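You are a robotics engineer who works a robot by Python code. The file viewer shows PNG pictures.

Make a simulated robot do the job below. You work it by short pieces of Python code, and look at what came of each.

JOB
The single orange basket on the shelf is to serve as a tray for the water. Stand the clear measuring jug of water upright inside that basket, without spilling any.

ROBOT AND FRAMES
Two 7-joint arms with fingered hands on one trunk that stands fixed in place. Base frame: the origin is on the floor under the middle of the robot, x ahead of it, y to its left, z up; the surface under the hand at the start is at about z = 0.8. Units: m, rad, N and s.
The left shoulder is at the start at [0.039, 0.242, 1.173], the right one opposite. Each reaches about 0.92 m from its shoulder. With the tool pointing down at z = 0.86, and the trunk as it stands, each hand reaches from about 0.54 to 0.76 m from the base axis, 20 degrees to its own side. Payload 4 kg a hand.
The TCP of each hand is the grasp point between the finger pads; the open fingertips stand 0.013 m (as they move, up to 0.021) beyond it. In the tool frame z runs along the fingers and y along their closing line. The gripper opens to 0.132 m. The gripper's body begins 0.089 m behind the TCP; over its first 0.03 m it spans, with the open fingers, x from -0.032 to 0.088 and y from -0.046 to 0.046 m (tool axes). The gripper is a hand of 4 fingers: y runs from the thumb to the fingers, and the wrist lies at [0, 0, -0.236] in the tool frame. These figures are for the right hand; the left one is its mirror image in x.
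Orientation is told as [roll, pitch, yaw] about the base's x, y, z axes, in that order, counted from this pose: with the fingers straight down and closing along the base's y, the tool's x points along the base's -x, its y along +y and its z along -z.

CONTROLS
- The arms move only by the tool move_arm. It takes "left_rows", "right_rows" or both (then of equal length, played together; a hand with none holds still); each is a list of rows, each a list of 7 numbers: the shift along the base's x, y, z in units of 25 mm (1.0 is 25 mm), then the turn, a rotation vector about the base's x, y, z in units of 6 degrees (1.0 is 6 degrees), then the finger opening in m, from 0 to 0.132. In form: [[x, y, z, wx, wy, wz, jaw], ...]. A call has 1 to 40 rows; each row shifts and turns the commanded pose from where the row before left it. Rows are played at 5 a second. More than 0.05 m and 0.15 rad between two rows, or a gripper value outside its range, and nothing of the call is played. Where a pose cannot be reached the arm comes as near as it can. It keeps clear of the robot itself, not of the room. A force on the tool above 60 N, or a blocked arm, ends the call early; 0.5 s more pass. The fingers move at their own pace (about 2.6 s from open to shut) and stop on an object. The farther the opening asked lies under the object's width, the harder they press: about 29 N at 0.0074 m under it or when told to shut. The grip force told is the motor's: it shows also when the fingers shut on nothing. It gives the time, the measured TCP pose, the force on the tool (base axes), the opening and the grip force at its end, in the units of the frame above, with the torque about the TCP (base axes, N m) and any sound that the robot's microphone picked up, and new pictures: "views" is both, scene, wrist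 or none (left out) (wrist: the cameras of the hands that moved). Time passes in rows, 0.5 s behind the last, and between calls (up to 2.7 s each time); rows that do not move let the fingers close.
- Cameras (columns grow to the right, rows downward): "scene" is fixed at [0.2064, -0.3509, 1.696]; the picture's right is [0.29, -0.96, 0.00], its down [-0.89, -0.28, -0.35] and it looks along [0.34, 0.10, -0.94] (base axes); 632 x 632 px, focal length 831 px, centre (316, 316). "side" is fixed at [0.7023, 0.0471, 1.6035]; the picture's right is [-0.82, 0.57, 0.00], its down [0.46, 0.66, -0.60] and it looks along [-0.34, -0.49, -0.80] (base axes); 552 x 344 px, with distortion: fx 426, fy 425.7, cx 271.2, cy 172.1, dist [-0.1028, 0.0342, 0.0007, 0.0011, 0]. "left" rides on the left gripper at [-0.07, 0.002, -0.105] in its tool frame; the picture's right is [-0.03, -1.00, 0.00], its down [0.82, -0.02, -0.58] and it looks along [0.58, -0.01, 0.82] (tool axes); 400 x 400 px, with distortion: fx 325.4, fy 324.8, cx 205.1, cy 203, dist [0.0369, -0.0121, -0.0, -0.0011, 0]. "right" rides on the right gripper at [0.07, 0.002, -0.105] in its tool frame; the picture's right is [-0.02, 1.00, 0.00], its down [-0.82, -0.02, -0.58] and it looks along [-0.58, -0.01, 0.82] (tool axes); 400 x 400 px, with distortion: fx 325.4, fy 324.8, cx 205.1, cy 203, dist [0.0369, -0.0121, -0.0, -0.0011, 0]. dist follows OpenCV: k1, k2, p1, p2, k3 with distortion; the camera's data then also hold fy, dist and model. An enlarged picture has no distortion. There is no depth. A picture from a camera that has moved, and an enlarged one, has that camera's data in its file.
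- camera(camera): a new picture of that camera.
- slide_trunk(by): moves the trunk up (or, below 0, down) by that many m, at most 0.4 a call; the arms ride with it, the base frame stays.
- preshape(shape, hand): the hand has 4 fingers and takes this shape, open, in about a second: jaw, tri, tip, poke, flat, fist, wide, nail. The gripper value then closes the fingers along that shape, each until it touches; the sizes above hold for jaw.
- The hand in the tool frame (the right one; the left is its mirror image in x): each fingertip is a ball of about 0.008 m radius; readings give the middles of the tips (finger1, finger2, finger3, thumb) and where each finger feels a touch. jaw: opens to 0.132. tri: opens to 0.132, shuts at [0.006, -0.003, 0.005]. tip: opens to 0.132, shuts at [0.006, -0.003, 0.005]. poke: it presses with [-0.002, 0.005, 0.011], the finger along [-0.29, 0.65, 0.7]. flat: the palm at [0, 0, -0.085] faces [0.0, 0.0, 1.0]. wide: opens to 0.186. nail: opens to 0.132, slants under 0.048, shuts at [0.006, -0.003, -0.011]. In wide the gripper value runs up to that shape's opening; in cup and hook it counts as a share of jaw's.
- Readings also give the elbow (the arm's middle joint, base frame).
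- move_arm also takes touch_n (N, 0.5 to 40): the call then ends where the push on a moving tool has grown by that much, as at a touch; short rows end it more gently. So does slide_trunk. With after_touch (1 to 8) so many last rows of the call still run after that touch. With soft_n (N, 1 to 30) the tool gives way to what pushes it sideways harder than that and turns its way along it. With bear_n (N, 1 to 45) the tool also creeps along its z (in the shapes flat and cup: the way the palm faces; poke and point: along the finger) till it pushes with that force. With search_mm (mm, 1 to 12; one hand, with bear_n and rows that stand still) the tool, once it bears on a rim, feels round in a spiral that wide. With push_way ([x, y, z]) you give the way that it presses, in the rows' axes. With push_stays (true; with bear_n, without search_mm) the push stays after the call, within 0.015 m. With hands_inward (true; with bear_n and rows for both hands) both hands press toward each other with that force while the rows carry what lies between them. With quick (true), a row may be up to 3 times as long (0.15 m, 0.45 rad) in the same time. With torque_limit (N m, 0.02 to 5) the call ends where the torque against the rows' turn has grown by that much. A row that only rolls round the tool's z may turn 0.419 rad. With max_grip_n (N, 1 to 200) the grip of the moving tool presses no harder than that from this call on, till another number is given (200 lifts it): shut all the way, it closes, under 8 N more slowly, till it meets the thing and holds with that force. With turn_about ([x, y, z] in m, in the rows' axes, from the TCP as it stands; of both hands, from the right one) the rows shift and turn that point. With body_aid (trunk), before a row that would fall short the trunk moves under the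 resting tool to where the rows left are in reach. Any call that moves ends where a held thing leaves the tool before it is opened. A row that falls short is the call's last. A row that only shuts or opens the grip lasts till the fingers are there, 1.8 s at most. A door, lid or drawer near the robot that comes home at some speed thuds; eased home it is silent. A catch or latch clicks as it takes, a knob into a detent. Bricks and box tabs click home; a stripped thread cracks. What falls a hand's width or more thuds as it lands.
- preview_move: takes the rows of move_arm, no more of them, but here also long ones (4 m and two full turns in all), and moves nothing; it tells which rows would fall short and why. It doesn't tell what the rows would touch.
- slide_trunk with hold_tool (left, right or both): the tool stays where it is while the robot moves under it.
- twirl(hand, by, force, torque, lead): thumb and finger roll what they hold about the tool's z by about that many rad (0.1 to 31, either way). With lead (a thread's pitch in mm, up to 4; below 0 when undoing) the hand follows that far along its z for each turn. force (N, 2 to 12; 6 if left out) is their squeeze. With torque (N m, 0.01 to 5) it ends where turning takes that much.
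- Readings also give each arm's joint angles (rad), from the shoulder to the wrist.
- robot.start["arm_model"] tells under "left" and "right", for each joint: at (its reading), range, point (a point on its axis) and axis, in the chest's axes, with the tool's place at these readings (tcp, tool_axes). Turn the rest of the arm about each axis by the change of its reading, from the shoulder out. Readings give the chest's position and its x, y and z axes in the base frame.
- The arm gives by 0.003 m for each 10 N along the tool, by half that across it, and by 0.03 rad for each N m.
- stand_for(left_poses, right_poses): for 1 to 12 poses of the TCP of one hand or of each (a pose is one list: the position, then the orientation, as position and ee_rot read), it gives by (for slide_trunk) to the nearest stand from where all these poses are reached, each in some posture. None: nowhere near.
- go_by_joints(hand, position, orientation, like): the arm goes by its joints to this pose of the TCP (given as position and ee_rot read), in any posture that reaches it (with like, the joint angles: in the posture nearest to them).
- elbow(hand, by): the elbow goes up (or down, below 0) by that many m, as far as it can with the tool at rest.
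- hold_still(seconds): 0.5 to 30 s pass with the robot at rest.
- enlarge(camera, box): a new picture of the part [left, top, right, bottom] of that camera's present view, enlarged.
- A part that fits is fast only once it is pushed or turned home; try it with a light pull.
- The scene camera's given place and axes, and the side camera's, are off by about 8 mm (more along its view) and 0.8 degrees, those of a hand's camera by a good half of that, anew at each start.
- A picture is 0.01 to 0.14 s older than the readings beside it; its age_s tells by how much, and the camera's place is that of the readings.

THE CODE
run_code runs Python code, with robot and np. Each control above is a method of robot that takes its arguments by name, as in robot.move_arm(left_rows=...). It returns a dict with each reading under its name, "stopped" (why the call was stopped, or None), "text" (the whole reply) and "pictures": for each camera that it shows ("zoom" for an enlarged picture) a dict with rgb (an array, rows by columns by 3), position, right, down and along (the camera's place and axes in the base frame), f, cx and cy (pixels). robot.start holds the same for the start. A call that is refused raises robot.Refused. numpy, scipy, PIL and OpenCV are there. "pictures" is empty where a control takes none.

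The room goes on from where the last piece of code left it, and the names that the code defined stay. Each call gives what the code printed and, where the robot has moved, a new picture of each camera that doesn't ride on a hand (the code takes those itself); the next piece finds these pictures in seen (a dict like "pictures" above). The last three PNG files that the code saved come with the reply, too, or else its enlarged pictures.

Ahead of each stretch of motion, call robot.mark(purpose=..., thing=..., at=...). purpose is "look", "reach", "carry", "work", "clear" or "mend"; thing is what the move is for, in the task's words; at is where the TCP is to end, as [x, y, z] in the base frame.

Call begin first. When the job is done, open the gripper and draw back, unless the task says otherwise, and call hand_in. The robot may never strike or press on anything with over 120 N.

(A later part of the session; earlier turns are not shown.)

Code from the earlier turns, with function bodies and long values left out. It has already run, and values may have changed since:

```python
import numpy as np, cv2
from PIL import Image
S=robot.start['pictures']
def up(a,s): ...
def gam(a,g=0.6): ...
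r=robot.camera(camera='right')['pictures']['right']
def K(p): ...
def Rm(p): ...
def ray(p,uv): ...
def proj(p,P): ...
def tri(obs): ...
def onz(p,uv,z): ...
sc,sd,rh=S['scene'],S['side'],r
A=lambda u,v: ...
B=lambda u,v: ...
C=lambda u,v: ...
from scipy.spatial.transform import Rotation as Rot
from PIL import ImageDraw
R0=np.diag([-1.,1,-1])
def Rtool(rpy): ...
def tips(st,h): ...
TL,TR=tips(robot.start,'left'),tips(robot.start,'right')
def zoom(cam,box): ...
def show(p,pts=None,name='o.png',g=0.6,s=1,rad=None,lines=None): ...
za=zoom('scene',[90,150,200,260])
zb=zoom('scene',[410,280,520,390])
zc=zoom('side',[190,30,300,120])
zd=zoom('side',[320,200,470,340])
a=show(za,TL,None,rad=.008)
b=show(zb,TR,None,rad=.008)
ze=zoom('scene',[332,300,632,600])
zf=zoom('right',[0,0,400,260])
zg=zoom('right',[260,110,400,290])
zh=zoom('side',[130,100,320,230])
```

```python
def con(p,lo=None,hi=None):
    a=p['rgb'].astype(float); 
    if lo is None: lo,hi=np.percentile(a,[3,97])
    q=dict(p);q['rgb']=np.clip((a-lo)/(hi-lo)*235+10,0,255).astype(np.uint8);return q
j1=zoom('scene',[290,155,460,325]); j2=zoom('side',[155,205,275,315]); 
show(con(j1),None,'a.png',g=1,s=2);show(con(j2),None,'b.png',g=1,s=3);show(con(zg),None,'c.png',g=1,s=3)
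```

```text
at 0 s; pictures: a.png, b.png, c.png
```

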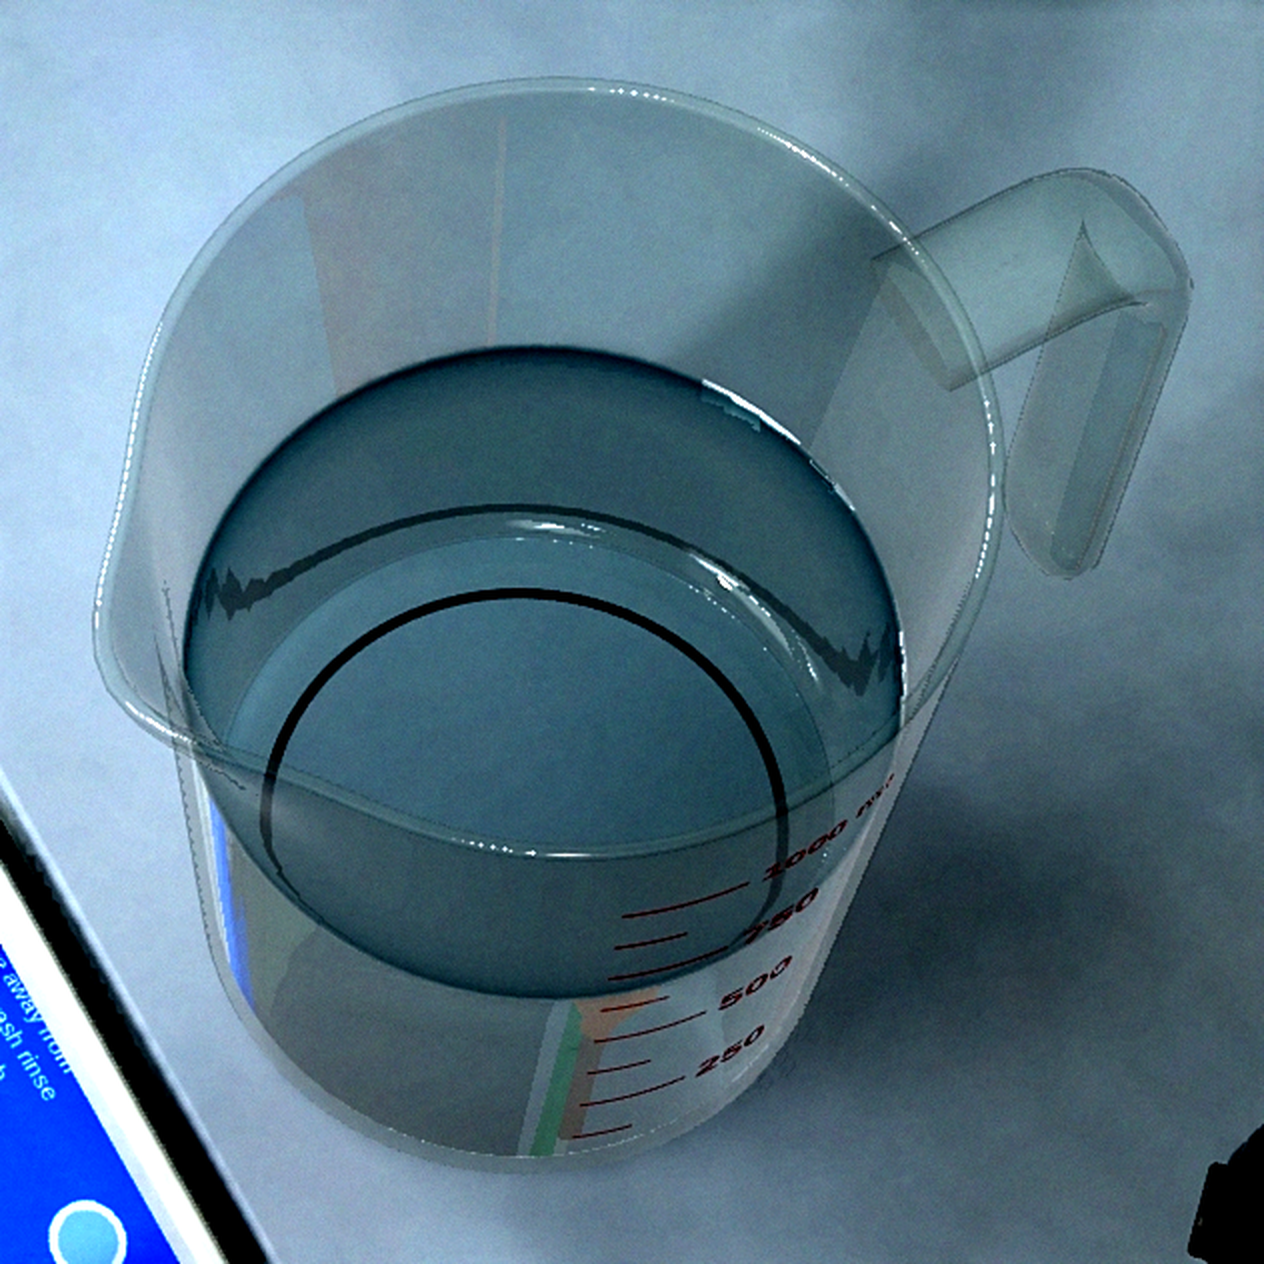

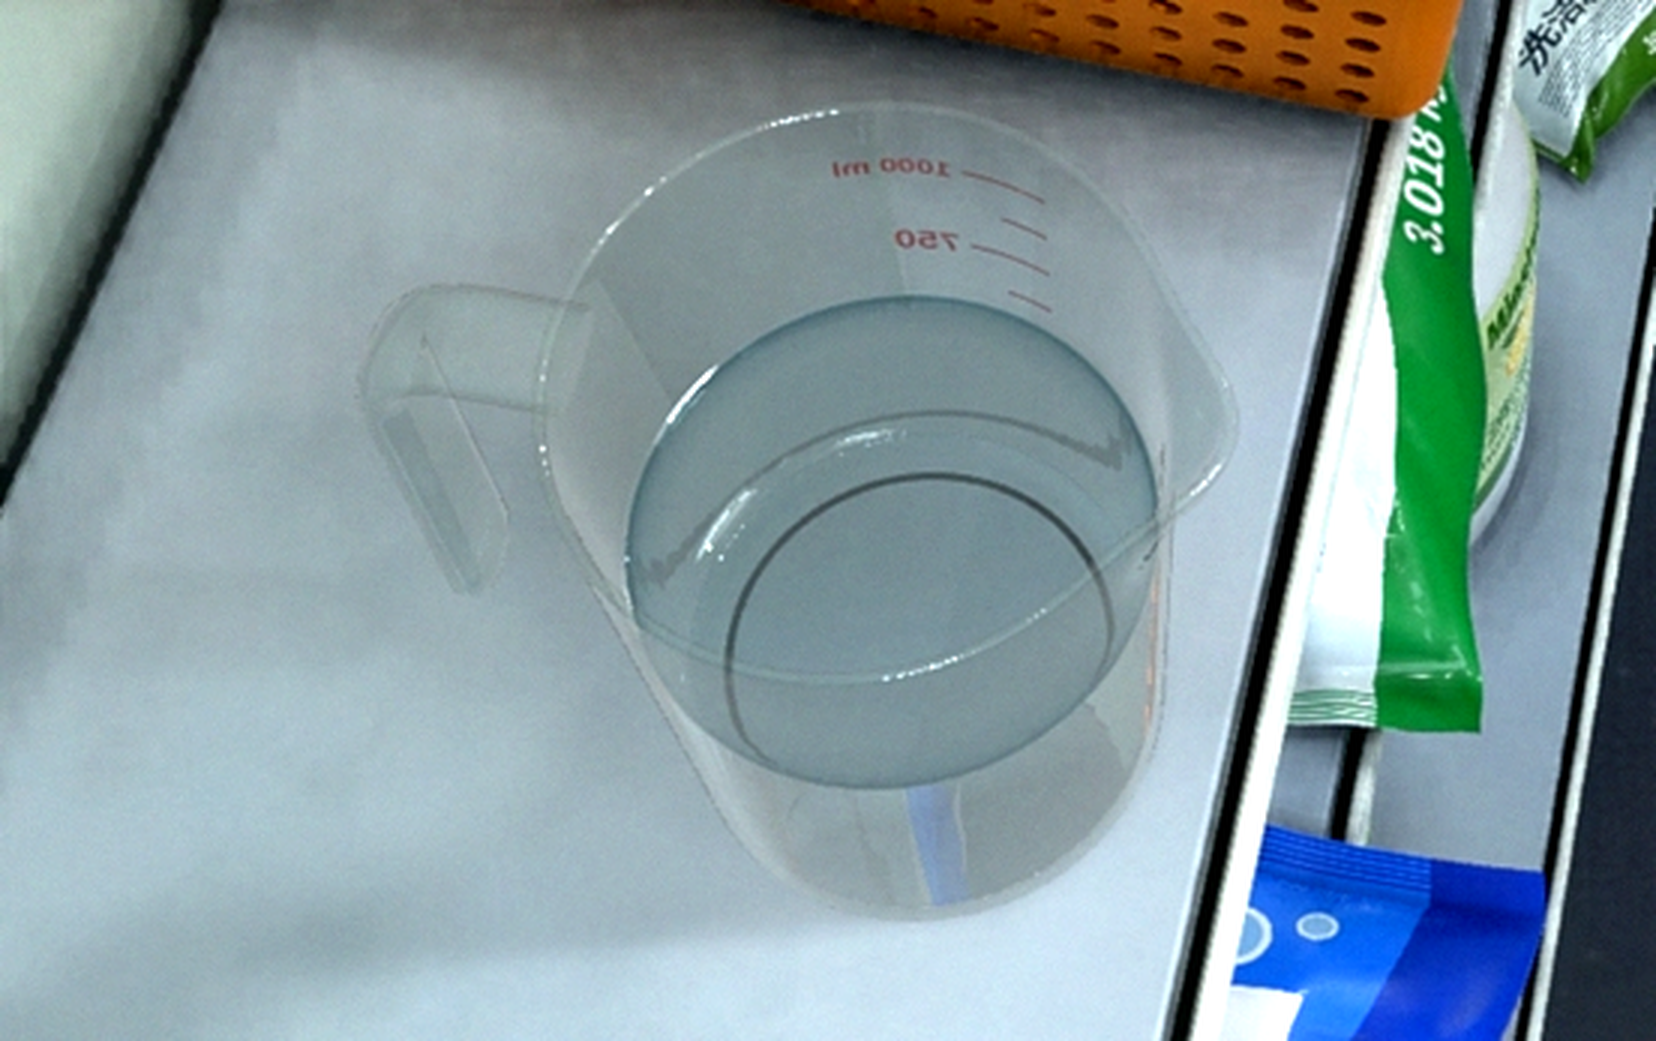

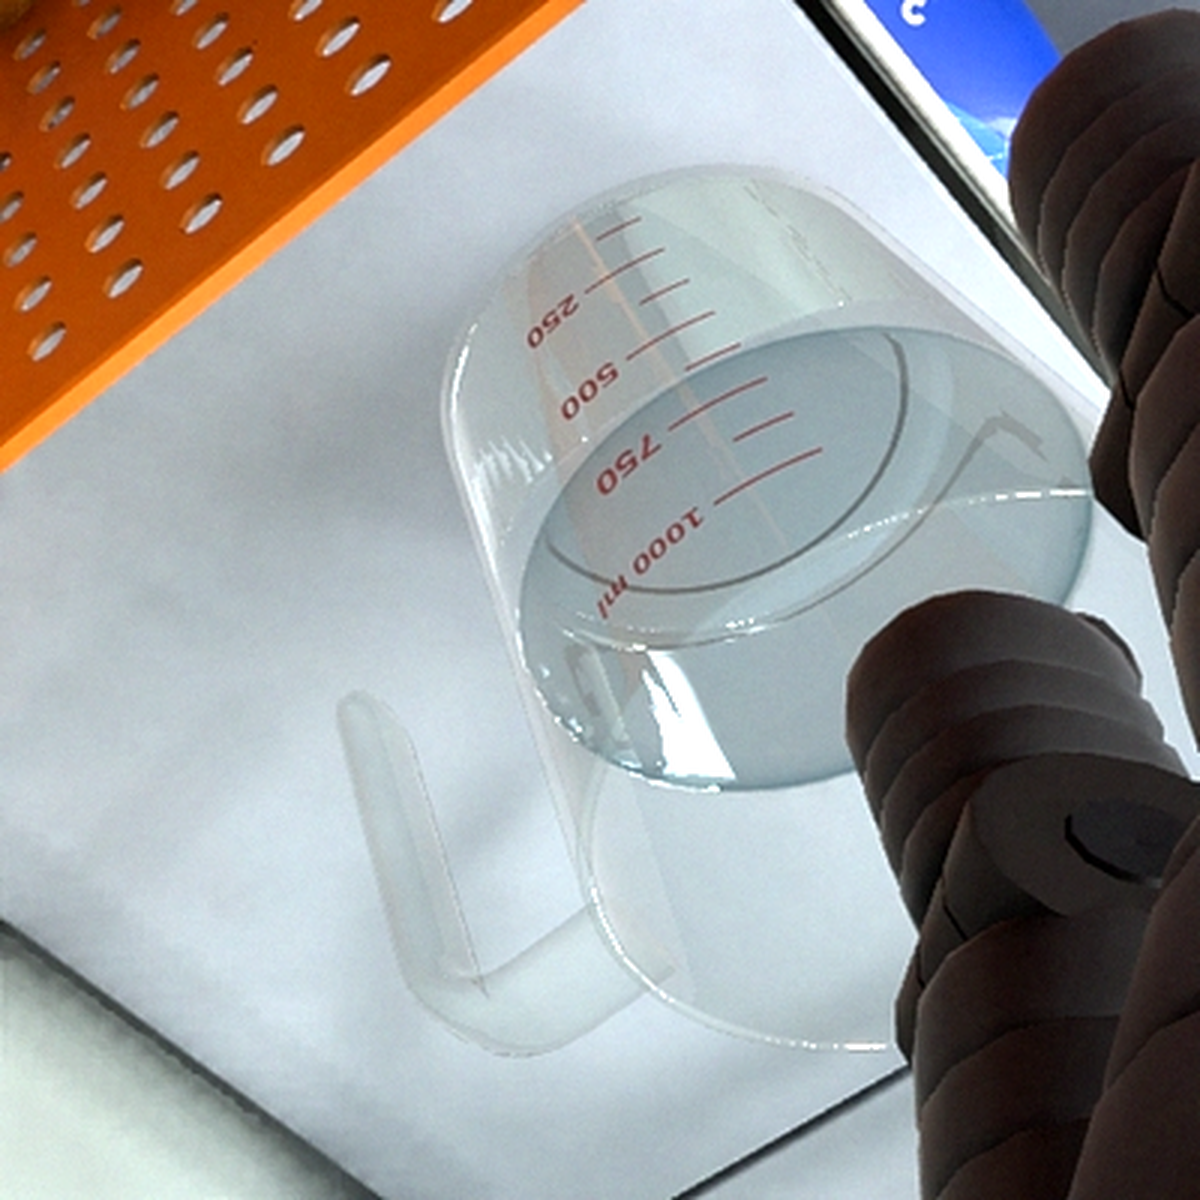

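```python
from scipy.optimize import least_squares
def px(u,v,s): return (np.array([u,v],float)+0.5)/s-0.5
cams={'sc':0,'sd':1,'rh':2}
V={'za':(za,'sc',1),'zb':(zb,'sc',1),'zc':(zc,'sd',2),'zd':(zd,'sd',2),'ze':(ze,'sc',2),'zf':(zf,'rh',3),'zg':(zg,'rh',3),'zh':(zh,'sd',2.5),'j1':(j1,'sc',2),'j2':(j2,'sd',3),'sc':(sc,'sc',2)}
def corr(p,c):
    q=dict(p);Q=Rot.from_rotvec(c[3:]).as_matrix()
    q['position']=p['position']+c[:3]
    M=Rm(p);U,_,Vt=np.linalg.svd(M);M=U@Vt
    for k,m in zip(('right','down','along'),M): q[k]=Q@m
    return q
known=[('za',TL[3],(380,217)),('za',TL[2],(283,443)),('zb',TR[1],(293,228)),('zb',TR[0],(225,485)),
('zc',TR[0],(753,505)),('zc',TR[1],(613,570)),('zc',TR[2],(285,215)),('zc',TR[3],(415,160)),('zd',TL[0],(663,603)),('zd',TL[1],(772,515)),('zd',TL[3],(260,140))]
ties={'1000a':dict(j1=(623,917),j2=(1044,202),zg=(821,450)),'1000b':dict(j1=(748,884),j2=(963,173),zg=(715,503)),
'875a':dict(j1=(615,948),j2=(1046,238),zg=(793,413)),'750a':dict(j1=(609,979),j2=(1049,274),zg=(767,379)),'750b':dict(j1=(730,949),j2=(972,246),zg=(668,429)),
'625':dict(j1=(601,1010),j2=(1051,311),zg=(740,345)),'125':dict(j1=(573,1138),zg=(640,219)),
'l1':dict(ze=(668,360),zf=(653,300)),'l2':dict(ze=(720,465),zf=(615,333)),'l3':dict(ze=(647,494),zf=(567,277)),'l4':dict(ze=(596,387),zf=(606,243)),
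'h1':dict(ze=(165,349),zf=(1021,224),zh=(1022,650)),'h2':dict(ze=(202,459),zf=(900,168),zh=(996,764)),'h3':dict(zf=(466,685),zh=(205,496)),
'h4':dict(zf=(150,453),zh=(346,197)),'h5':dict(zf=(379,619),zh=(228,433)),'seam':dict(sc=(832,120),zf=(918,920)),
'FL':dict(ze=(95,358),zf=(1098,180),zh=(1085,632)),'FR':dict(ze=(455,1045),zh=(1190,212)),'BL':dict(zf=(437,728),zh=(143,455)),'BR':dict(zf=(48,465),zh=(345,77))}
circ={'rim':dict(j1=[(555,82),(700,108),(850,185),(950,295),(995,420),(990,550),(935,690),(800,808),(680,847),(570,856),(380,120),(250,203)],
 j2=[(880,104),(760,131),(650,190),(565,295),(543,400),(560,510),(660,635),(780,677),(885,679),(1000,125)],zg=[(588,860),(625,960),(720,1025),(850,1047),(800,560),(900,517)]),
'water':dict(j1=[(540,347),(400,370),(250,482),(187,660),(300,905),(450,983),(560,997),(700,965),(903,680),(850,510),(700,380)],
 j2=[(910,296),(780,328),(670,420),(627,570),(700,725),(870,788),(1000,757),(1158,510),(1080,350)],zg=[(880,327),(1020,367),(1092,490),(720,790),(580,745),(520,620),(600,455),(740,357)]),
'base':dict(j1=[(520,1170),(400,1150),(300,1093),(650,1150),(750,1085)],j2=[(915,920),(820,905),(1020,895),(1100,830)],zg=[(730,165),(620,190),(520,255),(460,335)])}
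tk=list(ties)
X0=np.array([tri([(V[v][0],px(*uv,V[v][2])) for v,uv in ties[k].items()])[0] for k in tk])
def rayerr(p,uv,X):
    o,d=ray(p,uv);e=(X-o)-d*((X-o)@d);return e
def res(x):
    C_=x[:18].reshape(3,6);X=x[18:18+3*len(tk)].reshape(-1,3);J=x[18+3*len(tk):]
    W={k:corr(v[0],C_[cams[v[1]]]) for k,v in V.items()}
    out=[]
    for i,(sp,sr) in enumerate([(.006,.009),(.006,.009),(.003,.006)]):
        out+=list(C_[i,:3]/sp)+list(C_[i,3:]/sr)
    for v,P,uv in known: out+=list(rayerr(W[v],px(*uv,V[v][2]),P)/.0015)
    for k,P in zip(tk,X):
        for v,uv in ties[k].items(): out+=list(rayerr(W[v],px(*uv,V[v][2]),P)/(.002 if k in('FL','FR','BL','BR','seam') else .0008))
    for i,k in enumerate(circ):
        z,rr=J[2+2*i:4+2*i]
        for v,L in circ[k].items():
            for uv in L:
                o,d=ray(W[v],px(*uv,V[v][2]));P=o+d*(z-o[2])/d[2]
                out.append((np.hypot(*(P[:2]-J[:2]))-rr)/(.002 if k=='base' else .001))
    return np.array(out)
x0=np.r_[np.zeros(18),X0.ravel(),[.58,-.28,.93,.06,.87,.055,.8,.05]]
sol=least_squares(res,x0,loss='soft_l1',x_scale=0.01)
x=sol.x;CC=x[:18].reshape(3,6);print(CC.round(4),np.sqrt(np.mean(sol.fun**2)),np.abs(sol.fun).max())
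XT=dict(zip(tk,x[18:18+3*len(tk)].reshape(-1,3)))
for k in tk:print(k,XT[k].round(4))
J=x[18+3*len(tk):];print(J.round(4))
W={k:corr(v[0],CC[cams[v[1]]]) for k,v in V.items()}
def T(**o): return tri([(W[v],px(*uv,V[v][2])) for v,uv in o.items()])
print('spout',T(j1=(103,680),j2=(1235,440)))
print('handle tip',T(j1=(1060,570),j2=(480,585),zg=(360,700)))
print('handle top',T(j1=(1130,215),j2=(385,335),zg=(470,1030)))
```

```text
[[ 0.0023 -0.0029  0.0047 -0.0078  0.0026  0.0004]
 [ 0.0047 -0.0069 -0.0047 -0.01   -0.0007  0.0077]
 [ 0.0026  0.0009 -0.0017  0.0077  0.0002  0.0007]] 2.5200904719756294 33.77963136950303
1000a [ 0.5438 -0.3173  0.923 ]
1000b [ 0.5536 -0.3322  0.9228]
875a [ 0.5446 -0.3169  0.91  ]
750a [ 0.5453 -0.3165  0.8969]
750b [ 0.5549 -0.3313  0.8964]
625 [ 0.5463 -0.3161  0.8829]
125 [ 0.5492 -0.3151  0.8244]
l1 [ 0.4681 -0.4577  0.9087]
l2 [ 0.452  -0.4698  0.9469]
l3 [ 0.5269 -0.4972  0.6359]
l4 [ 0.5398 -0.4732  0.6488]
h1 [ 0.4435 -0.3438  0.9009]
h2 [ 0.4434 -0.3599  0.8139]
h3 [ 0.6216 -0.5357  0.9007]
h4 [ 0.5231 -0.6464  0.8792]
h5 [ 0.6019 -0.5727  0.8795]
seam [ 0.9094 -0.2794  0.8033]
FL [ 0.4304 -0.3298  0.9164]
FR [ 0.3067 -0.4466  0.9175]
BL [ 0.6323 -0.5477  0.9158]
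BR [ 0.5083 -0.6617  0.9173]
[ 0.597  -0.2929  0.9455  0.0588  0.8813  0.0524  0.8101  0.0523]
spout (array([ 0.5464, -0.2424,  0.9468]), [array([ 1.9, -0.9]), array([1. , 0.3])])
handle tip (array([ 0.6662, -0.3593,  0.8238]), [array([-6.6, -7.5]), array([ 0.1, -1.8]), array([-2.8, -2.1])])
handle top (array([ 0.6645, -0.3578,  0.932 ]), [array([3.9, 2.7]), array([0.6, 1.2]), array([1.3, 1.2])])
at 0 s; pictures: none, as the robot has not moved
```

```python
ties.update({'l1':dict(ze=(668,360),zf=(615,333)),'l2':dict(ze=(720,465),zf=(567,277)),'l3':dict(ze=(647,494),zf=(606,243)),'l4':dict(ze=(596,387),zf=(653,300))})
x0=x.copy()
for k in ('l1','l2','l3','l4'):
    i=tk.index(k);x0[18+3*i:21+3*i]=onz(W['ze'],px(*ties[k]['ze'],2),.81)
sol=least_squares(res,x0,loss='soft_l1',x_scale=0.01)
x=sol.x;CC=x[:18].reshape(3,6);print(CC.round(4),np.sqrt(np.mean(sol.fun**2)),np.abs(sol.fun).max())
XT=dict(zip(tk,x[18:18+3*len(tk)].reshape(-1,3)))
for k in tk:print(k,XT[k].round(4))
J=x[18+3*len(tk):];print(J.round(4))
W={k:corr(v[0],CC[cams[v[1]]]) for k,v in V.items()}
print('spout',T(j1=(103,680),j2=(1235,440)))
print('handle tip',T(j1=(1060,570),j2=(480,585),zg=(360,700)))
print('handle top',T(j1=(1130,215),j2=(385,335),zg=(470,1030)))
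print('floor corners',T(ze=(165,500),zf=(915,122)),T(ze=(425,990),zh=(1122,455)),T(zf=(225,350),zh=(418,330)),onz(W['zf'],px(470,540,3),.805))
print(sol.fun[18:51].reshape(-1,3).round(1))
def circle(c,z,r,n=200):
    a=np.linspace(0,2*np.pi,n);return np.c_[c[0]+r*np.cos(a),c[1]+r*np.sin(a),np.full(n,z)]
L=[circle(J,J[2],J[3],600),circle(J,J[4],J[5],600),circle(J,J[6],J[7],600),circle(J,.803,.05,300)]
show(con(W['j1']),None,'a.png',g=1,s=1.5,lines=L);show(con(W['j2']),None,'b.png',g=1,s=2,lines=L)
```

```text
[[ 0.002  -0.0044  0.0042 -0.0051  0.0021 -0.0012]
 [ 0.0039 -0.0057 -0.0046 -0.0112 -0.0018  0.0086]
 [ 0.0027  0.0014 -0.0013  0.0046 -0.0002  0.0023]] 0.30576492253699555 1.2434538227750818
1000a [ 0.544  -0.3173  0.9227]
1000b [ 0.5538 -0.3322  0.9225]
875a [ 0.5448 -0.3169  0.9097]
750a [ 0.5455 -0.3165  0.8966]
750b [ 0.5551 -0.3313  0.8961]
625 [ 0.5465 -0.3161  0.8826]
125 [ 0.5501 -0.3148  0.8224]
l1 [ 0.5074 -0.4706  0.8073]
l2 [ 0.4831 -0.4898  0.8089]
l3 [ 0.4702 -0.4734  0.8081]
l4 [ 0.4949 -0.4543  0.8052]
h1 [ 0.4437 -0.3439  0.9005]
h2 [ 0.4436 -0.36    0.8133]
h3 [ 0.6221 -0.5357  0.901 ]
h4 [ 0.5238 -0.6468  0.8796]
h5 [ 0.6025 -0.5729  0.8799]
seam [ 0.9092 -0.2796  0.8036]
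FL [ 0.4305 -0.3298  0.916 ]
FR [ 0.3068 -0.4464  0.9174]
BL [ 0.6329 -0.5477  0.9163]
BR [ 0.5089 -0.6619  0.9179]
[ 0.5972 -0.2929  0.9452  0.0588  0.881   0.0525  0.8089  0.0519]
spout (array([ 0.5466, -0.2423,  0.9466]), [array([ 1.5, -0.7]), array([0.8, 0.3])])
handle tip (array([ 0.6665, -0.3594,  0.8235]), [array([-6. , -8.1]), array([ 0.2, -1.8]), array([-2.7, -2.3])])
handle top (array([ 0.6647, -0.3579,  0.9319]), [array([3.4, 1.8]), array([0.8, 1. ]), array([0.9, 1. ])])
floor corners (array([ 0.4306, -0.3543,  0.8062]), [array([0.1, 3.1]), array([0.3, 1.5])]) (array([ 0.3309, -0.4483,  0.8029]), [array([-3.1,  1.4]), array([-1.8, -0.6])]) (array([ 0.5122, -0.64  ,  0.8054]), [array([-0.7,  0.7]), array([1.1, 0.7])]) [ 0.6093 -0.5437  0.805 ]
[[-0.6 -0.1 -0.3]
 [ 0.   0.2  0.1]
 [ 0.1  0.3  0. ]
 [ 0.8 -0.4  0.3]
 [ 0.1 -0.4  0.3]
 [-0.3  0.4 -0.2]
 [-0.  -0.   0.1]
 [ 0.3 -0.1 -0.1]
 [-0.3 -0.6  0.2]
 [ 0.2 -0.1 -0.1]
 [ 0.3  0.8 -0.4]]
at 0 s; pictures: a.png, b.png
```

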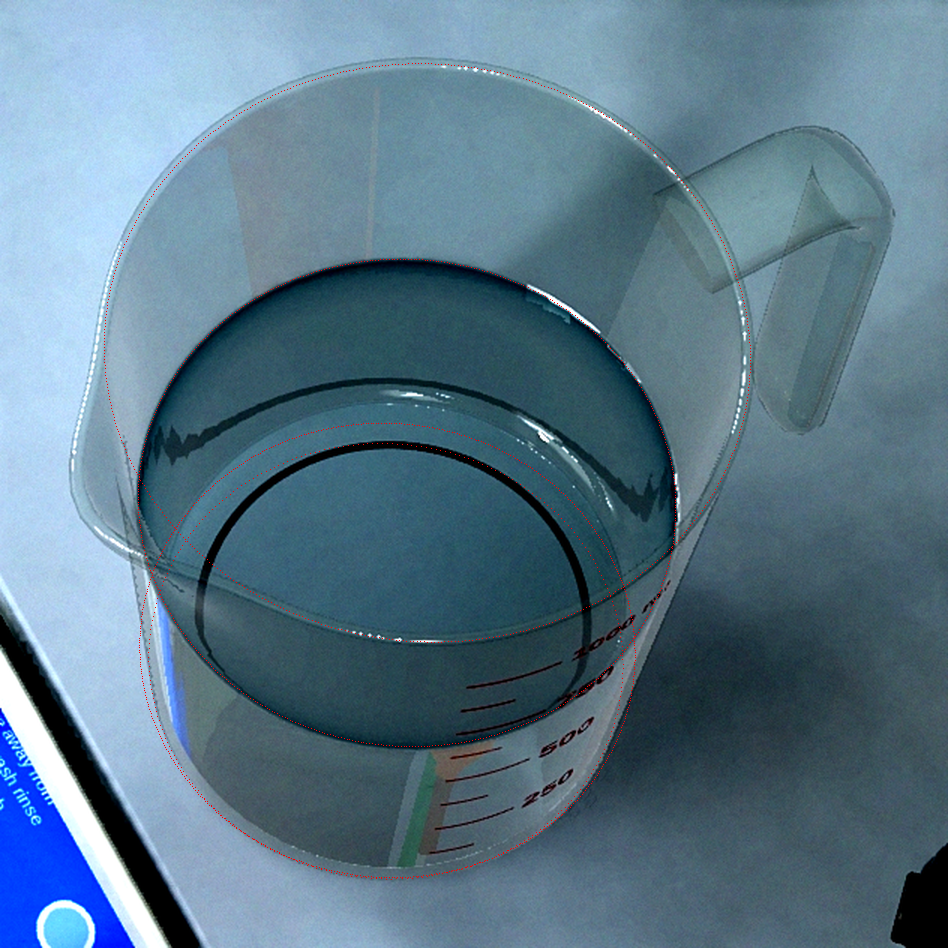

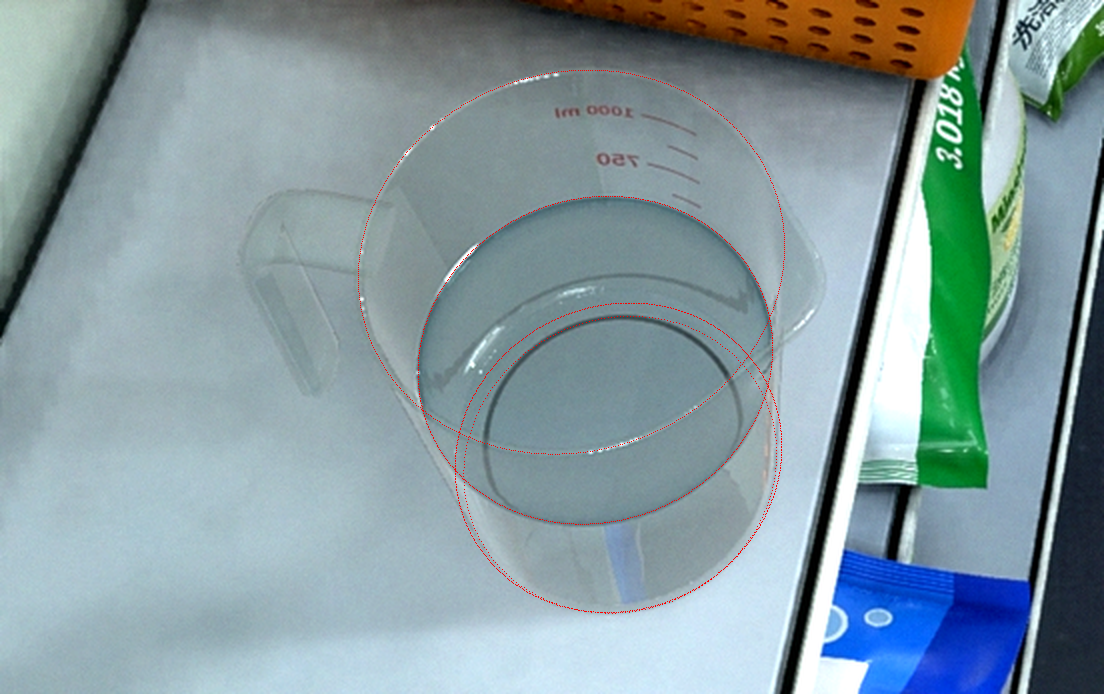

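```python
def onx(p,uv,x_):
    o,v=ray(p,uv);return (o+v*(x_-o[0])/v[0])
P0=np.array(robot.start['right_position'])
for nm,uv,xx in [('dip1',(340,232),.4487-.009),('pip1',(478,172),.4487-.0095),('dip0',(273,500),.4128-.009),('pip0',(408,452),.4128-.0095)]:
    print(nm,(onx(W['zb'],uv,xx)-P0).round(4))
for nm,uv,xx in [('dip1',(568,493),.4487+.009),('pip1',(525,347),.4487+.0095),('dip0',(710,428),.4128+.009),('pip0',(675,275),.4128+.0095),('base1',(482,112),.4487),('base0',(640,50),.4128)]:
    print(nm,(onx(W['zc'],px(*uv,2),xx)-P0).round(4))
for a_,b_ in [((340,232),(568,493)),((478,172),(525,347)),((273,500),(710,428)),((408,452),(675,275))]:
    print(T(zb=a_,zc=b_)[0]-P0)
sdc=corr(sd,CC[1]);scc=corr(sc,CC[0])
# red basket rim: where is the line seen in both cameras
u=np.array([np.cos(np.radians(-47)),np.sin(np.radians(-47)),0]);w=np.array([-u[1],u[0],0])
bc=np.mean([XT[k] for k in('FL','FR','BL','BR')],0);print('bc',bc)
for z in (1.0,1.02,1.04,1.06,1.08):
    a=[onz(scc,A(*q),z) for q in[(740,1262),(1255,1020)]];b=[onz(sdc,B(*q),z) for q in[(420,140),(905,222)]]
    print(z,[round((q-bc)@w,3) for q in a+b])
for k in('FL','FR','BL','BR'):print(k,((XT[k]-bc)@u).round(4),((XT[k]-bc)@w).round(4))
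for q in [(.4306,-.3543,0),(.3309,-.4483,0),(.5122,-.64,0),(.6093,-.5437,0),(J[0],J[1],0),(.9092,-.2796,0)]:print(((q-bc)@u).round(4),((q-bc)@w).round(4))
zz=zoom('side',[180,0,300,110]);show(zz,None,'a.png',s=2)
```

```text
dip1 [0.0092 0.0703 0.0191]
pip1 [0.0087 0.0589 0.0503]
dip0 [-0.0267  0.0698  0.0168]
pip0 [-0.0272  0.0587  0.0482]
dip1 [0.0272 0.0717 0.0197]
pip1 [0.0277 0.059  0.0502]
dip0 [-0.0087  0.0717  0.0196]
pip0 [-0.0082  0.0604  0.0531]
base1 [0.0182 0.0317 0.0869]
base0 [-0.0177  0.0347  0.0888]
[0.0181 0.0654 0.0076]
[0.0185 0.0533 0.0388]
[-0.0192  0.0649  0.0069]
[-0.0195  0.0532  0.0402]
bc [ 0.46977786 -0.49644097  0.91690428]
1.0 [np.float64(-0.117), np.float64(-0.127), np.float64(-0.175), np.float64(-0.156)]
1.02 [np.float64(-0.117), np.float64(-0.126), np.float64(-0.151), np.float64(-0.133)]
1.04 [np.float64(-0.116), np.float64(-0.125), np.float64(-0.127), np.float64(-0.11)]
1.06 [np.float64(-0.115), np.float64(-0.124), np.float64(-0.103), np.float64(-0.087)]
1.08 [np.float64(-0.115), np.float64(-0.123), np.float64(-0.079), np.float64(-0.063)]
FL -0.1487 0.0849
FR -0.1477 -0.0851
BL 0.1487 0.0844
BR 0.1477 -0.0842
-0.1307 0.0683
-0.1299 -0.0687
0.1339 -0.0669
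0.1297 0.0698
-0.062 0.232
0.1411 0.4693
at 0 s; pictures: a.png
```

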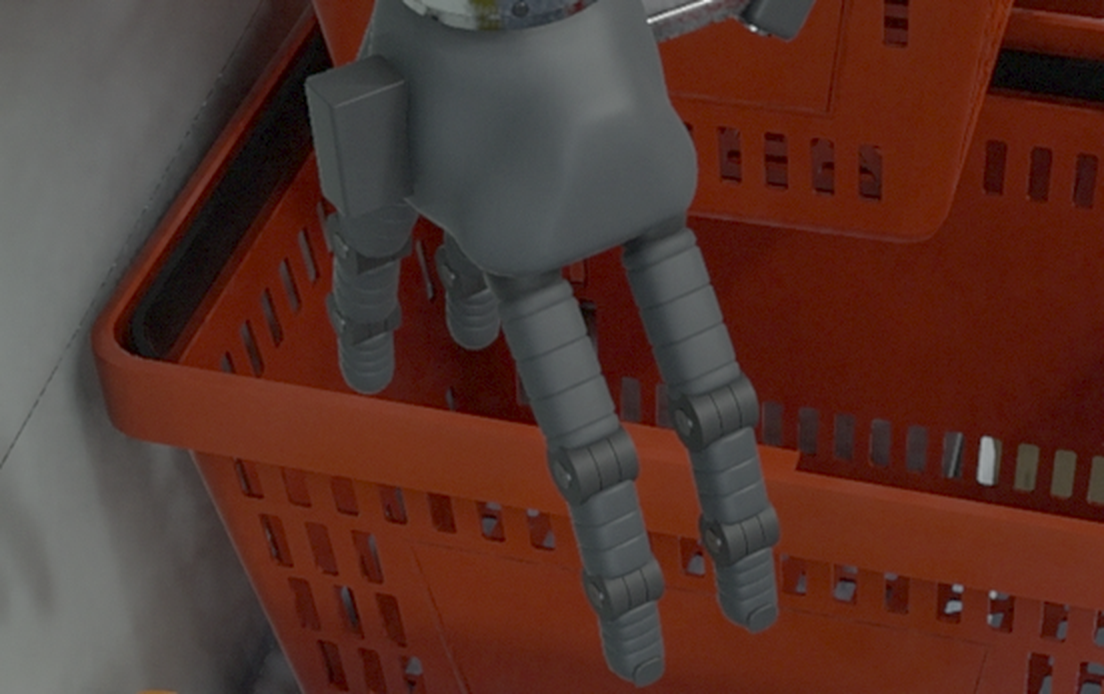

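```python
zz=zoom('side',[150,0,400,150]);show(zz,None,'a.png',s=2.4)
print(zz['f'],zz['cx'],zz['cy'])
def rows_path(P,Q,jaws):
    # P: positions incl. start, Q: scipy rotations incl. start
    out=[]
    for i in range(1,len(P)):
        d=(P[i]-P[i-1])/.025;rv=(Q[i]*Q[i-1].inv()).as_rotvec()/np.radians(6)
        out.append([*map(float,d),*map(float,rv),float(jaws[i-1])])
    return out
yaw=np.radians(-44.5)
G=np.array([J[0],J[1],.933]);PL=bc+u*(-.012);PL[2]=.936
pts=[P0,G+[0,0,.06],G,G+[0,0,.145],np.r_[PL[:2],G[2]+.145],PL,PL+[0,0,.12]]
Q=[Rot.from_euler('xyz',robot.start['right_ee_rot'])]+[Rot.from_euler('z',yaw)]*6
pv=robot.preview_move(right_rows=rows_path(pts,Q,[.132]*6));print(pv['text']);print(G,PL)
```

```text
917.0 267.8 387.3
every row is in reach
right fingertips at the last pose, as now bent (base frame): [[0.499, -0.423, 1.052], [0.525, -0.448, 1.052], [0.421, -0.554, 1.052], [0.395, -0.528, 1.052]]
[ 0.59720898 -0.29289399  0.933     ] [ 0.46159388 -0.48766473  0.936     ]
at 0 s; pictures: scene, side, a.png
```

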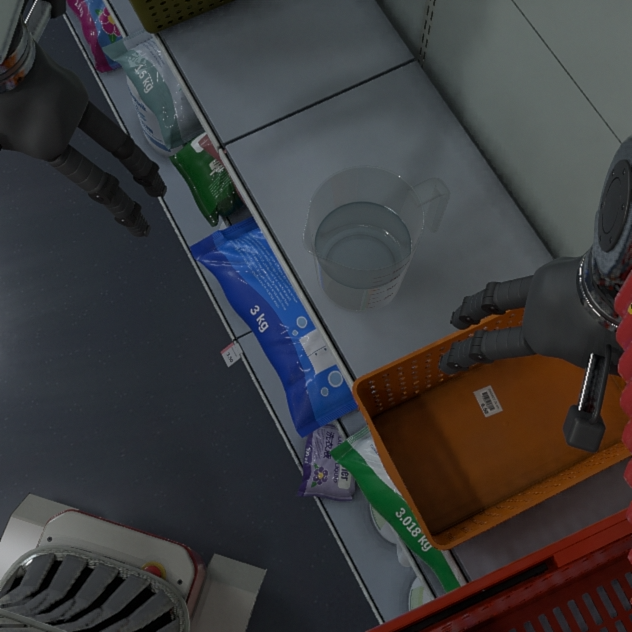

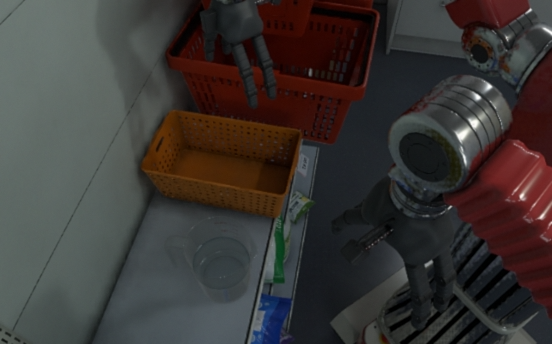

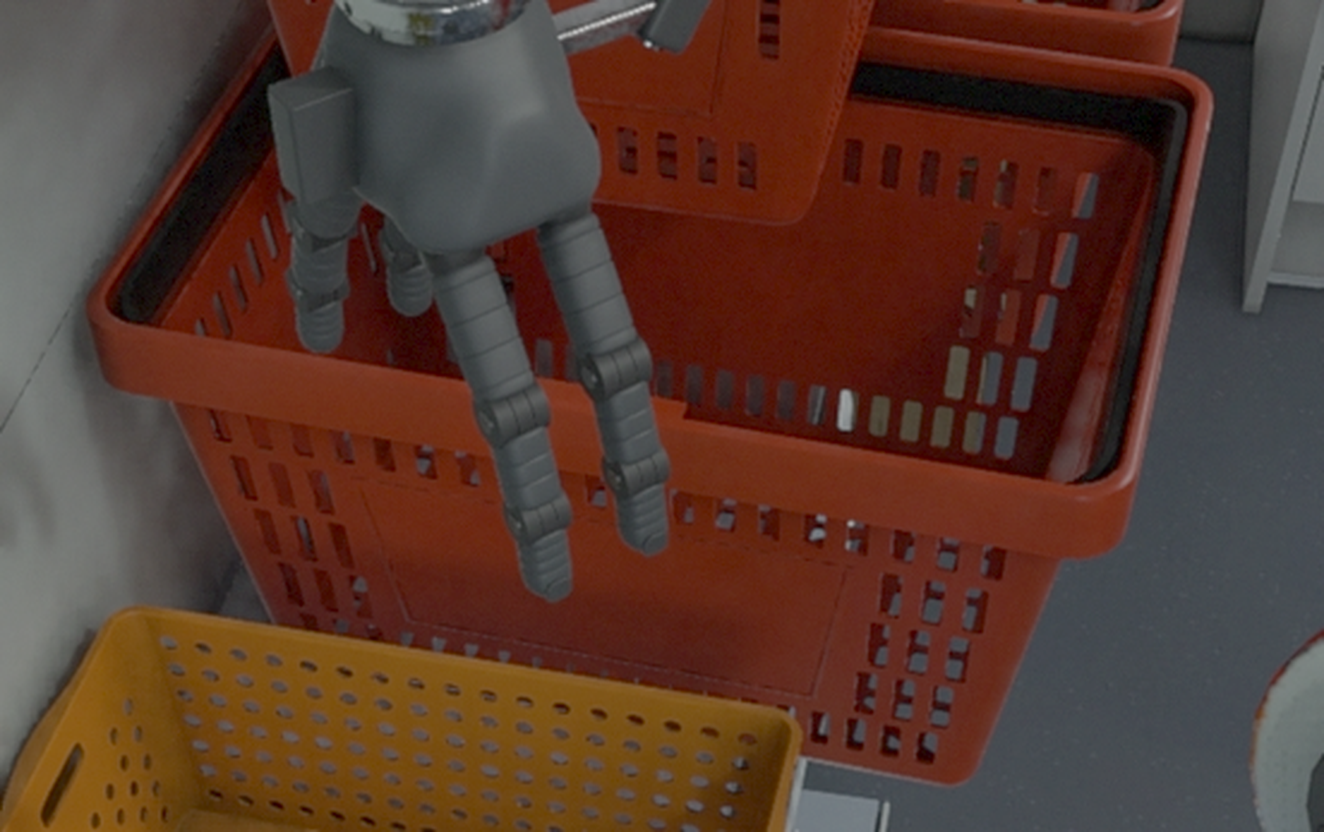

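```python
zc2=corr(zz,CC[1])
def uw(P): return np.round([(P-bc)@u,(P-bc)@w,P[2]],3)
for z in (1.04,1.08,1.12,1.2,1.3):
    print(z,[uw(onz(zc2,px(*q,2.4),z)) for q in[(795,222),(600,203),(870,5),(275,5)]])
print([uw(onz(zc2,px(*q,2.4),1.04)) for q in[(95,315),(1130,490),(1205,80)]])
print(uw(np.array(robot.start['right_elbow'])),uw(P0),uw(np.array(robot.start['left_position'])))
for z in (1.04,1.1,1.2,1.3): print(z,[uw(onz(scc,q,z)) for q in[(631,631),(500,631),(631,550)]])
print([uw(onz(W['zf'],px(*q,3),z)) for q in [(0,130),(80,0)] for z in (.81,.9,1.0)])
```

```text
1.04 [array([-0.112, -0.251,  1.04 ]), array([-0.029, -0.246,  1.04 ]), array([-0.116, -0.424,  1.04 ]), array([ 0.156, -0.365,  1.04 ])]
1.08 [array([-0.121, -0.194,  1.08 ]), array([-0.044, -0.19 ,  1.08 ]), array([-0.124, -0.355,  1.08 ]), array([ 0.128, -0.301,  1.08 ])]
1.12 [array([-0.13 , -0.138,  1.12 ]), array([-0.058, -0.134,  1.12 ]), array([-0.133, -0.286,  1.12 ]), array([ 0.101, -0.236,  1.12 ])]
1.2 [array([-0.147, -0.025,  1.2  ]), array([-0.087, -0.021,  1.2  ]), array([-0.149, -0.148,  1.2  ]), array([ 0.045, -0.106,  1.2  ])]
1.3 [array([-0.168,  0.117,  1.3  ]), array([-0.123,  0.119,  1.3  ]), array([-0.17 ,  0.024,  1.3  ]), array([-0.024,  0.056,  1.3  ])]
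[array([ 0.153, -0.129,  1.04 ]), array([-0.265, -0.114,  1.04 ]), array([-0.273, -0.394,  1.04 ])]
[-0.247 -0.266  1.411] [-0.044 -0.013  1.119] [-0.317  0.293  1.117]
1.04 [array([-0.069, -0.201,  1.04 ]), array([-0.157, -0.159,  1.04 ]), array([-0.037, -0.152,  1.04 ])]
1.1 [array([-0.089, -0.192,  1.1  ]), array([-0.168, -0.153,  1.1  ]), array([-0.059, -0.147,  1.1  ])]
1.2 [array([-0.121, -0.175,  1.2  ]), array([-0.187, -0.143,  1.2  ]), array([-0.096, -0.138,  1.2  ])]
1.3 [array([-0.153, -0.159,  1.3  ]), array([-0.206, -0.133,  1.3  ]), array([-0.133, -0.13 ,  1.3  ])]
[array([ 0.117, -0.173,  0.81 ]), array([ 0.071, -0.148,  0.9  ]), array([ 0.02 , -0.121,  1.   ]), array([ 0.057, -0.173,  0.81 ]), array([ 0.024, -0.148,  0.9  ]), array([-0.012, -0.121,  1.   ])]
at 0 s; pictures: none, as the robot has not moved
```

```python
print(pv.keys())
AM=robot.start['arm_model']['right']
def fk(q,st=robot.start,dz=0):
    cp=np.array(st['chest position'])+[0,0,dz];CA=np.array(st['chest axes']).T
    Rr=np.eye(3);t=np.zeros(3);pts=[]
    for i in range(7):
        p=np.array(AM['point'][i]);a=np.array(AM['axis'][i]);a=a/np.linalg.norm(a)
        pts.append(Rr@p+t)
        Ri=Rot.from_rotvec(a*(q[i]-AM['at'][i])).as_matrix()
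        t=Rr@(p-Ri@p)+t;Rr=Rr@Ri
    tcp=Rr@np.array(AM['tcp'])+t
    return cp+CA@tcp,CA@Rr@np.array(AM['tool_axes']).T,cp+np.array(pts)@CA.T
q0=np.array(robot.start['right_joint angles']);print(*[a.round(3) for a in fk(q0)],sep='\n')
lo,hi=np.array(AM['range']).T
def swivel(pts):
    s,e,wr=pts[1],pts[3],pts[5];n=(wr-s)/np.linalg.norm(wr-s);upv=np.array([0,0,1.])-n*n[2];upv/=np.linalg.norm(upv);rt=np.cross(n,upv)
    return np.degrees(np.arctan2((e-s)@rt,(e-s)@upv))
def ik(P,Rt,sw,qi,st=robot.start,dz=0):
    def f(q):
        p,Rr,pts=fk(q,st,dz)
        return np.r_[(p-P)*10,Rot.from_matrix(Rr@Rt.T).as_rotvec(),np.radians(swivel(pts)-sw)*.2]
    s=least_squares(f,np.clip(qi,lo+1e-3,hi-1e-3),bounds=(lo,hi));return s.x,s.cost
def clear(pts,top=1.29):
    # distance of arm axis (shoulder-elbow-wrist) to the assumed box of the upper basket
    L=np.vstack([np.linspace(pts[1],pts[3],20),np.linspace(pts[3],pts[4],8),np.linspace(pts[4],pts[5],20)])
    U=(L-bc)@u;Wd=(L-bc)@w
    return np.sqrt(np.maximum(-.17-U,0)**2+np.maximum(Wd+.20,0)**2+np.maximum(L[:,2]-top,0)**2).min()
print('now',swivel(fk(q0)[2]),clear(fk(q0)[2]))
Rg=Rtool([0,0,yaw])
for nm,P in [('G',G),('G up',G+[0,0,.145]),('PL up',PL+[0,0,.145]),('PL',PL)]:
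  for dz in (0,.15):
    q=q0
    for sw in (60,50,40,30,20,10,0):
        q,c=ik(P,Rg,sw,q,dz=dz);pts=fk(q,dz=dz)[2]
        print(nm,dz,sw,round(swivel(pts)),q.round(2),'%.0e'%c,pts[3].round(3),round(clear(pts),3))
```

```text
dict_keys(['stopped', 'text', 'every row is in reach', 'right fingertips at the last pose, as now bent (base frame)', 'pictures'])
[ 0.43  -0.474  1.12 ]
[[-1.    -0.    -0.   ]
 [-0.     1.     0.   ]
 [ 0.     0.001 -1.   ]]
[[ 0.04  -0.171  1.172]
 [ 0.04  -0.243  1.172]
 [ 0.051 -0.319  1.245]
 [ 0.107 -0.497  1.411]
 [ 0.216 -0.504  1.407]
 [ 0.43  -0.474  1.356]
 [ 0.43  -0.474  1.301]]
now 50.54928642966051 0.11540186160875714
G 0 60 60 [-1.1   2.49  0.9   1.4  -1.17  1.23  2.92] 8e-24 [ 0.321 -0.438  1.269] 0.122
G 0 50 50 [-1.01  2.57  0.7   1.4  -1.02  1.12  2.86] 1e-08 [ 0.322 -0.419  1.296] 0.137
G 0 40 50 [-1.    2.57  0.69  1.41 -1.01  1.11  2.86] 6e-04 [ 0.321 -0.419  1.298] 0.136
G 0 30 49 [-0.99  2.57  0.68  1.42 -1.    1.09  2.86] 2e-03 [ 0.32  -0.419  1.3  ] 0.136
G 0 20 49 [-0.98  2.57  0.67  1.42 -0.99  1.08  2.85] 5e-03 [ 0.319 -0.42   1.302] 0.135
G 0 10 48 [-0.98  2.57  0.66  1.43 -0.99  1.07  2.85] 9e-03 [ 0.319 -0.42   1.304] 0.135
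G 0 0 48 [-0.97  2.57  0.65  1.43 -0.98  1.06  2.85] 1e-02 [ 0.318 -0.42   1.305] 0.134
G 0.15 60 40 [-1.15  2.57  0.51  1.52 -1.14  0.59  2.96] 3e-02 [ 0.336 -0.423  1.4  ] 0.168
G 0.15 50 40 [-1.15  2.57  0.51  1.52 -1.14  0.58  2.96] 3e-02 [ 0.336 -0.423  1.4  ] 0.168
G 0.15 40 40 [-1.15  2.57  0.51  1.52 -1.13  0.58  2.96] 3e-02 [ 0.336 -0.423  1.4  ] 0.168
G 0.15 30 40 [-1.15  2.57  0.5   1.52 -1.13  0.58  2.95] 3e-02 [ 0.336 -0.423  1.4  ] 0.168
G 0.15 20 40 [-1.15  2.57  0.5   1.52 -1.12  0.58  2.95] 3e-02 [ 0.336 -0.423  1.4  ] 0.168
G 0.15 10 40 [-1.15  2.57  0.5   1.52 -1.12  0.58  2.94] 3e-02 [ 0.336 -0.423  1.4  ] 0.168
G 0.15 0 40 [-1.15  2.57  0.5   1.52 -1.11  0.57  2.94] 4e-02 [ 0.336 -0.423  1.4  ] 0.168
G up 0 60 60 [-0.87  2.54  0.89  1.31 -1.01  1.46  2.84] 6e-19 [ 0.298 -0.425  1.336] 0.124
G up 0 50 55 [-0.82  2.57  0.8   1.32 -0.94  1.41  2.81] 2e-04 [ 0.294 -0.417  1.349] 0.131
G up 0 40 55 [-0.81  2.57  0.78  1.32 -0.93  1.39  2.81] 1e-03 [ 0.292 -0.417  1.351] 0.131
G up 0 30 54 [-0.8   2.57  0.76  1.33 -0.92  1.37  2.81] 4e-03 [ 0.291 -0.418  1.353] 0.131
G up 0 20 53 [-0.79  2.57  0.75  1.34 -0.91  1.36  2.8 ] 7e-03 [ 0.289 -0.418  1.355] 0.131
G up 0 10 53 [-0.78  2.57  0.74  1.35 -0.9   1.35  2.8 ] 1e-02 [ 0.287 -0.418  1.357] 0.13
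G up 0 0 52 [-0.77  2.57  0.72  1.35 -0.89  1.33  2.8 ] 2e-02 [ 0.286 -0.418  1.359] 0.13
G up 0.15 60 60 [-1.11  2.49  0.9   1.4  -1.18  1.22  2.92] 1e-22 [ 0.321 -0.438  1.416] 0.163
G up 0.15 50 50 [-1.02  2.57  0.7   1.4  -1.02  1.11  2.87] 1e-09 [ 0.324 -0.419  1.444] 0.187
G up 0.15 40 49 [-1.01  2.57  0.69  1.41 -1.01  1.1   2.86] 6e-04 [ 0.323 -0.419  1.446] 0.188
G up 0.15 30 49 [-1.    2.57  0.68  1.42 -1.01  1.09  2.86] 2e-03 [ 0.322 -0.419  1.448] 0.188
G up 0.15 20 49 [-0.99  2.57  0.67  1.42 -1.    1.07  2.86] 5e-03 [ 0.321 -0.42   1.449] 0.189
G up 0.15 10 48 [-0.99  2.57  0.66  1.43 -0.99  1.06  2.85] 9e-03 [ 0.32  -0.42   1.451] 0.19
G up 0.15 0 48 [-0.98  2.57  0.65  1.43 -0.98  1.05  2.85] 1e-02 [ 0.319 -0.42   1.453] 0.19
PL up 0 60 60 [-0.27  2.18  0.25  1.64 -1.    1.39  2.55] 2e-28 [ 0.139 -0.528  1.359] 0.067
PL up 0 50 50 [-0.24  2.3   0.1   1.64 -0.87  1.29  2.47] 1e-21 [ 0.142 -0.504  1.39 ] 0.093
PL up 0 40 40 [-0.23  2.43 -0.03  1.64 -0.73  1.19  2.37] 5e-23 [ 0.15  -0.476  1.417] 0.118
PL up 0 30 30 [-0.24  2.55 -0.15  1.64 -0.56  1.11  2.26] 1e-19 [ 0.16  -0.444  1.439] 0.141
PL up 0 20 29 [-0.25  2.57 -0.16  1.64 -0.54  1.1   2.24] 4e-04 [ 0.162 -0.44   1.441] 0.144
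PL up 0 10 29 [-0.25  2.57 -0.16  1.64 -0.54  1.1   2.24] 2e-03 [ 0.162 -0.44   1.441] 0.144
PL up 0 0 28 [-0.25  2.57 -0.16  1.64 -0.53  1.1   2.23] 5e-03 [ 0.163 -0.44   1.441] 0.144
PL up 0.15 60 60 [-0.57  2.04  0.32  1.73 -1.24  1.16  2.66] 4e-19 [ 0.165 -0.554  1.439] 0.112
PL up 0.15 50 50 [-0.51  2.16  0.15  1.73 -1.1   1.03  2.6 ] 6e-30 [ 0.177 -0.534  1.473] 0.135
PL up 0.15 40 40 [-0.49  2.29  0.02  1.73 -0.95  0.91  2.52] 9e-20 [ 0.192 -0.509  1.503] 0.156
PL up 0.15 30 30 [-0.5   2.42 -0.1   1.73 -0.76  0.81  2.4 ] 5e-18 [ 0.209 -0.479  1.526] 0.173
PL up 0.15 20 20 [-0.52  2.55 -0.2   1.73 -0.54  0.73  2.24] 5e-30 [ 0.228 -0.447  1.544] 0.187
PL up 0.15 10 18 [-0.53  2.57 -0.22  1.73 -0.5   0.71  2.21] 4e-04 [ 0.232 -0.441  1.546] 0.188
PL up 0.15 0 18 [-0.53  2.57 -0.22  1.73 -0.49  0.71  2.2 ] 2e-03 [ 0.232 -0.441  1.546] 0.188
PL 0 60 60 [-0.56  2.04  0.31  1.73 -1.23  1.17  2.66] 1e-19 [ 0.163 -0.554  1.292] 0.0
PL 0 50 50 [-0.5   2.17  0.14  1.73 -1.1   1.04  2.6 ] 8e-31 [ 0.175 -0.533  1.326] 0.012
PL 0 40 40 [-0.48  2.29  0.01  1.73 -0.94  0.92  2.51] 3e-20 [ 0.19  -0.508  1.355] 0.045
PL 0 30 30 [-0.49  2.42 -0.1   1.73 -0.75  0.82  2.39] 4e-18 [ 0.207 -0.478  1.379] 0.078
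PL 0 20 20 [-0.51  2.55 -0.2   1.73 -0.54  0.74  2.24] 9e-30 [ 0.226 -0.446  1.397] 0.11
PL 0 10 19 [-0.52  2.57 -0.22  1.73 -0.5   0.73  2.21] 5e-04 [ 0.229 -0.441  1.398] 0.114
PL 0 0 19 [-0.52  2.57 -0.22  1.73 -0.49  0.73  2.2 ] 2e-03 [ 0.229 -0.441  1.398] 0.114
PL 0.15 60 59 [-1.15  1.98  0.66  1.64 -1.45  0.97  2.73] 4e-06 [ 0.197 -0.56   1.353] 0.024
PL 0.15 50 50 [-1.02  2.08  0.43  1.64 -1.33  0.85  2.7 ] 2e-24 [ 0.216 -0.546  1.381] 0.052
PL 0.15 40 40 [-0.95  2.19  0.24  1.64 -1.18  0.73  2.64] 2e-19 [ 0.237 -0.526  1.408] 0.083
PL 0.15 30 30 [-0.91  2.32  0.09  1.64 -0.98  0.61  2.54] 5e-29 [ 0.259 -0.501  1.43 ] 0.112
PL 0.15 20 20 [-0.91  2.44 -0.04  1.64 -0.73  0.51  2.38] 1e-27 [ 0.281 -0.473  1.446] 0.138
PL 0.15 10 10 [-0.92  2.56 -0.15  1.64 -0.4   0.44  2.14] 1e-23 [ 0.303 -0.441  1.455] 0.162
PL 0.15 0 9 [-0.92  2.57 -0.16  1.64 -0.37  0.44  2.11] 5e-04 [ 0.304 -0.44   1.456] 0.163
at 0 s; pictures: none, as the robot has not moved
```

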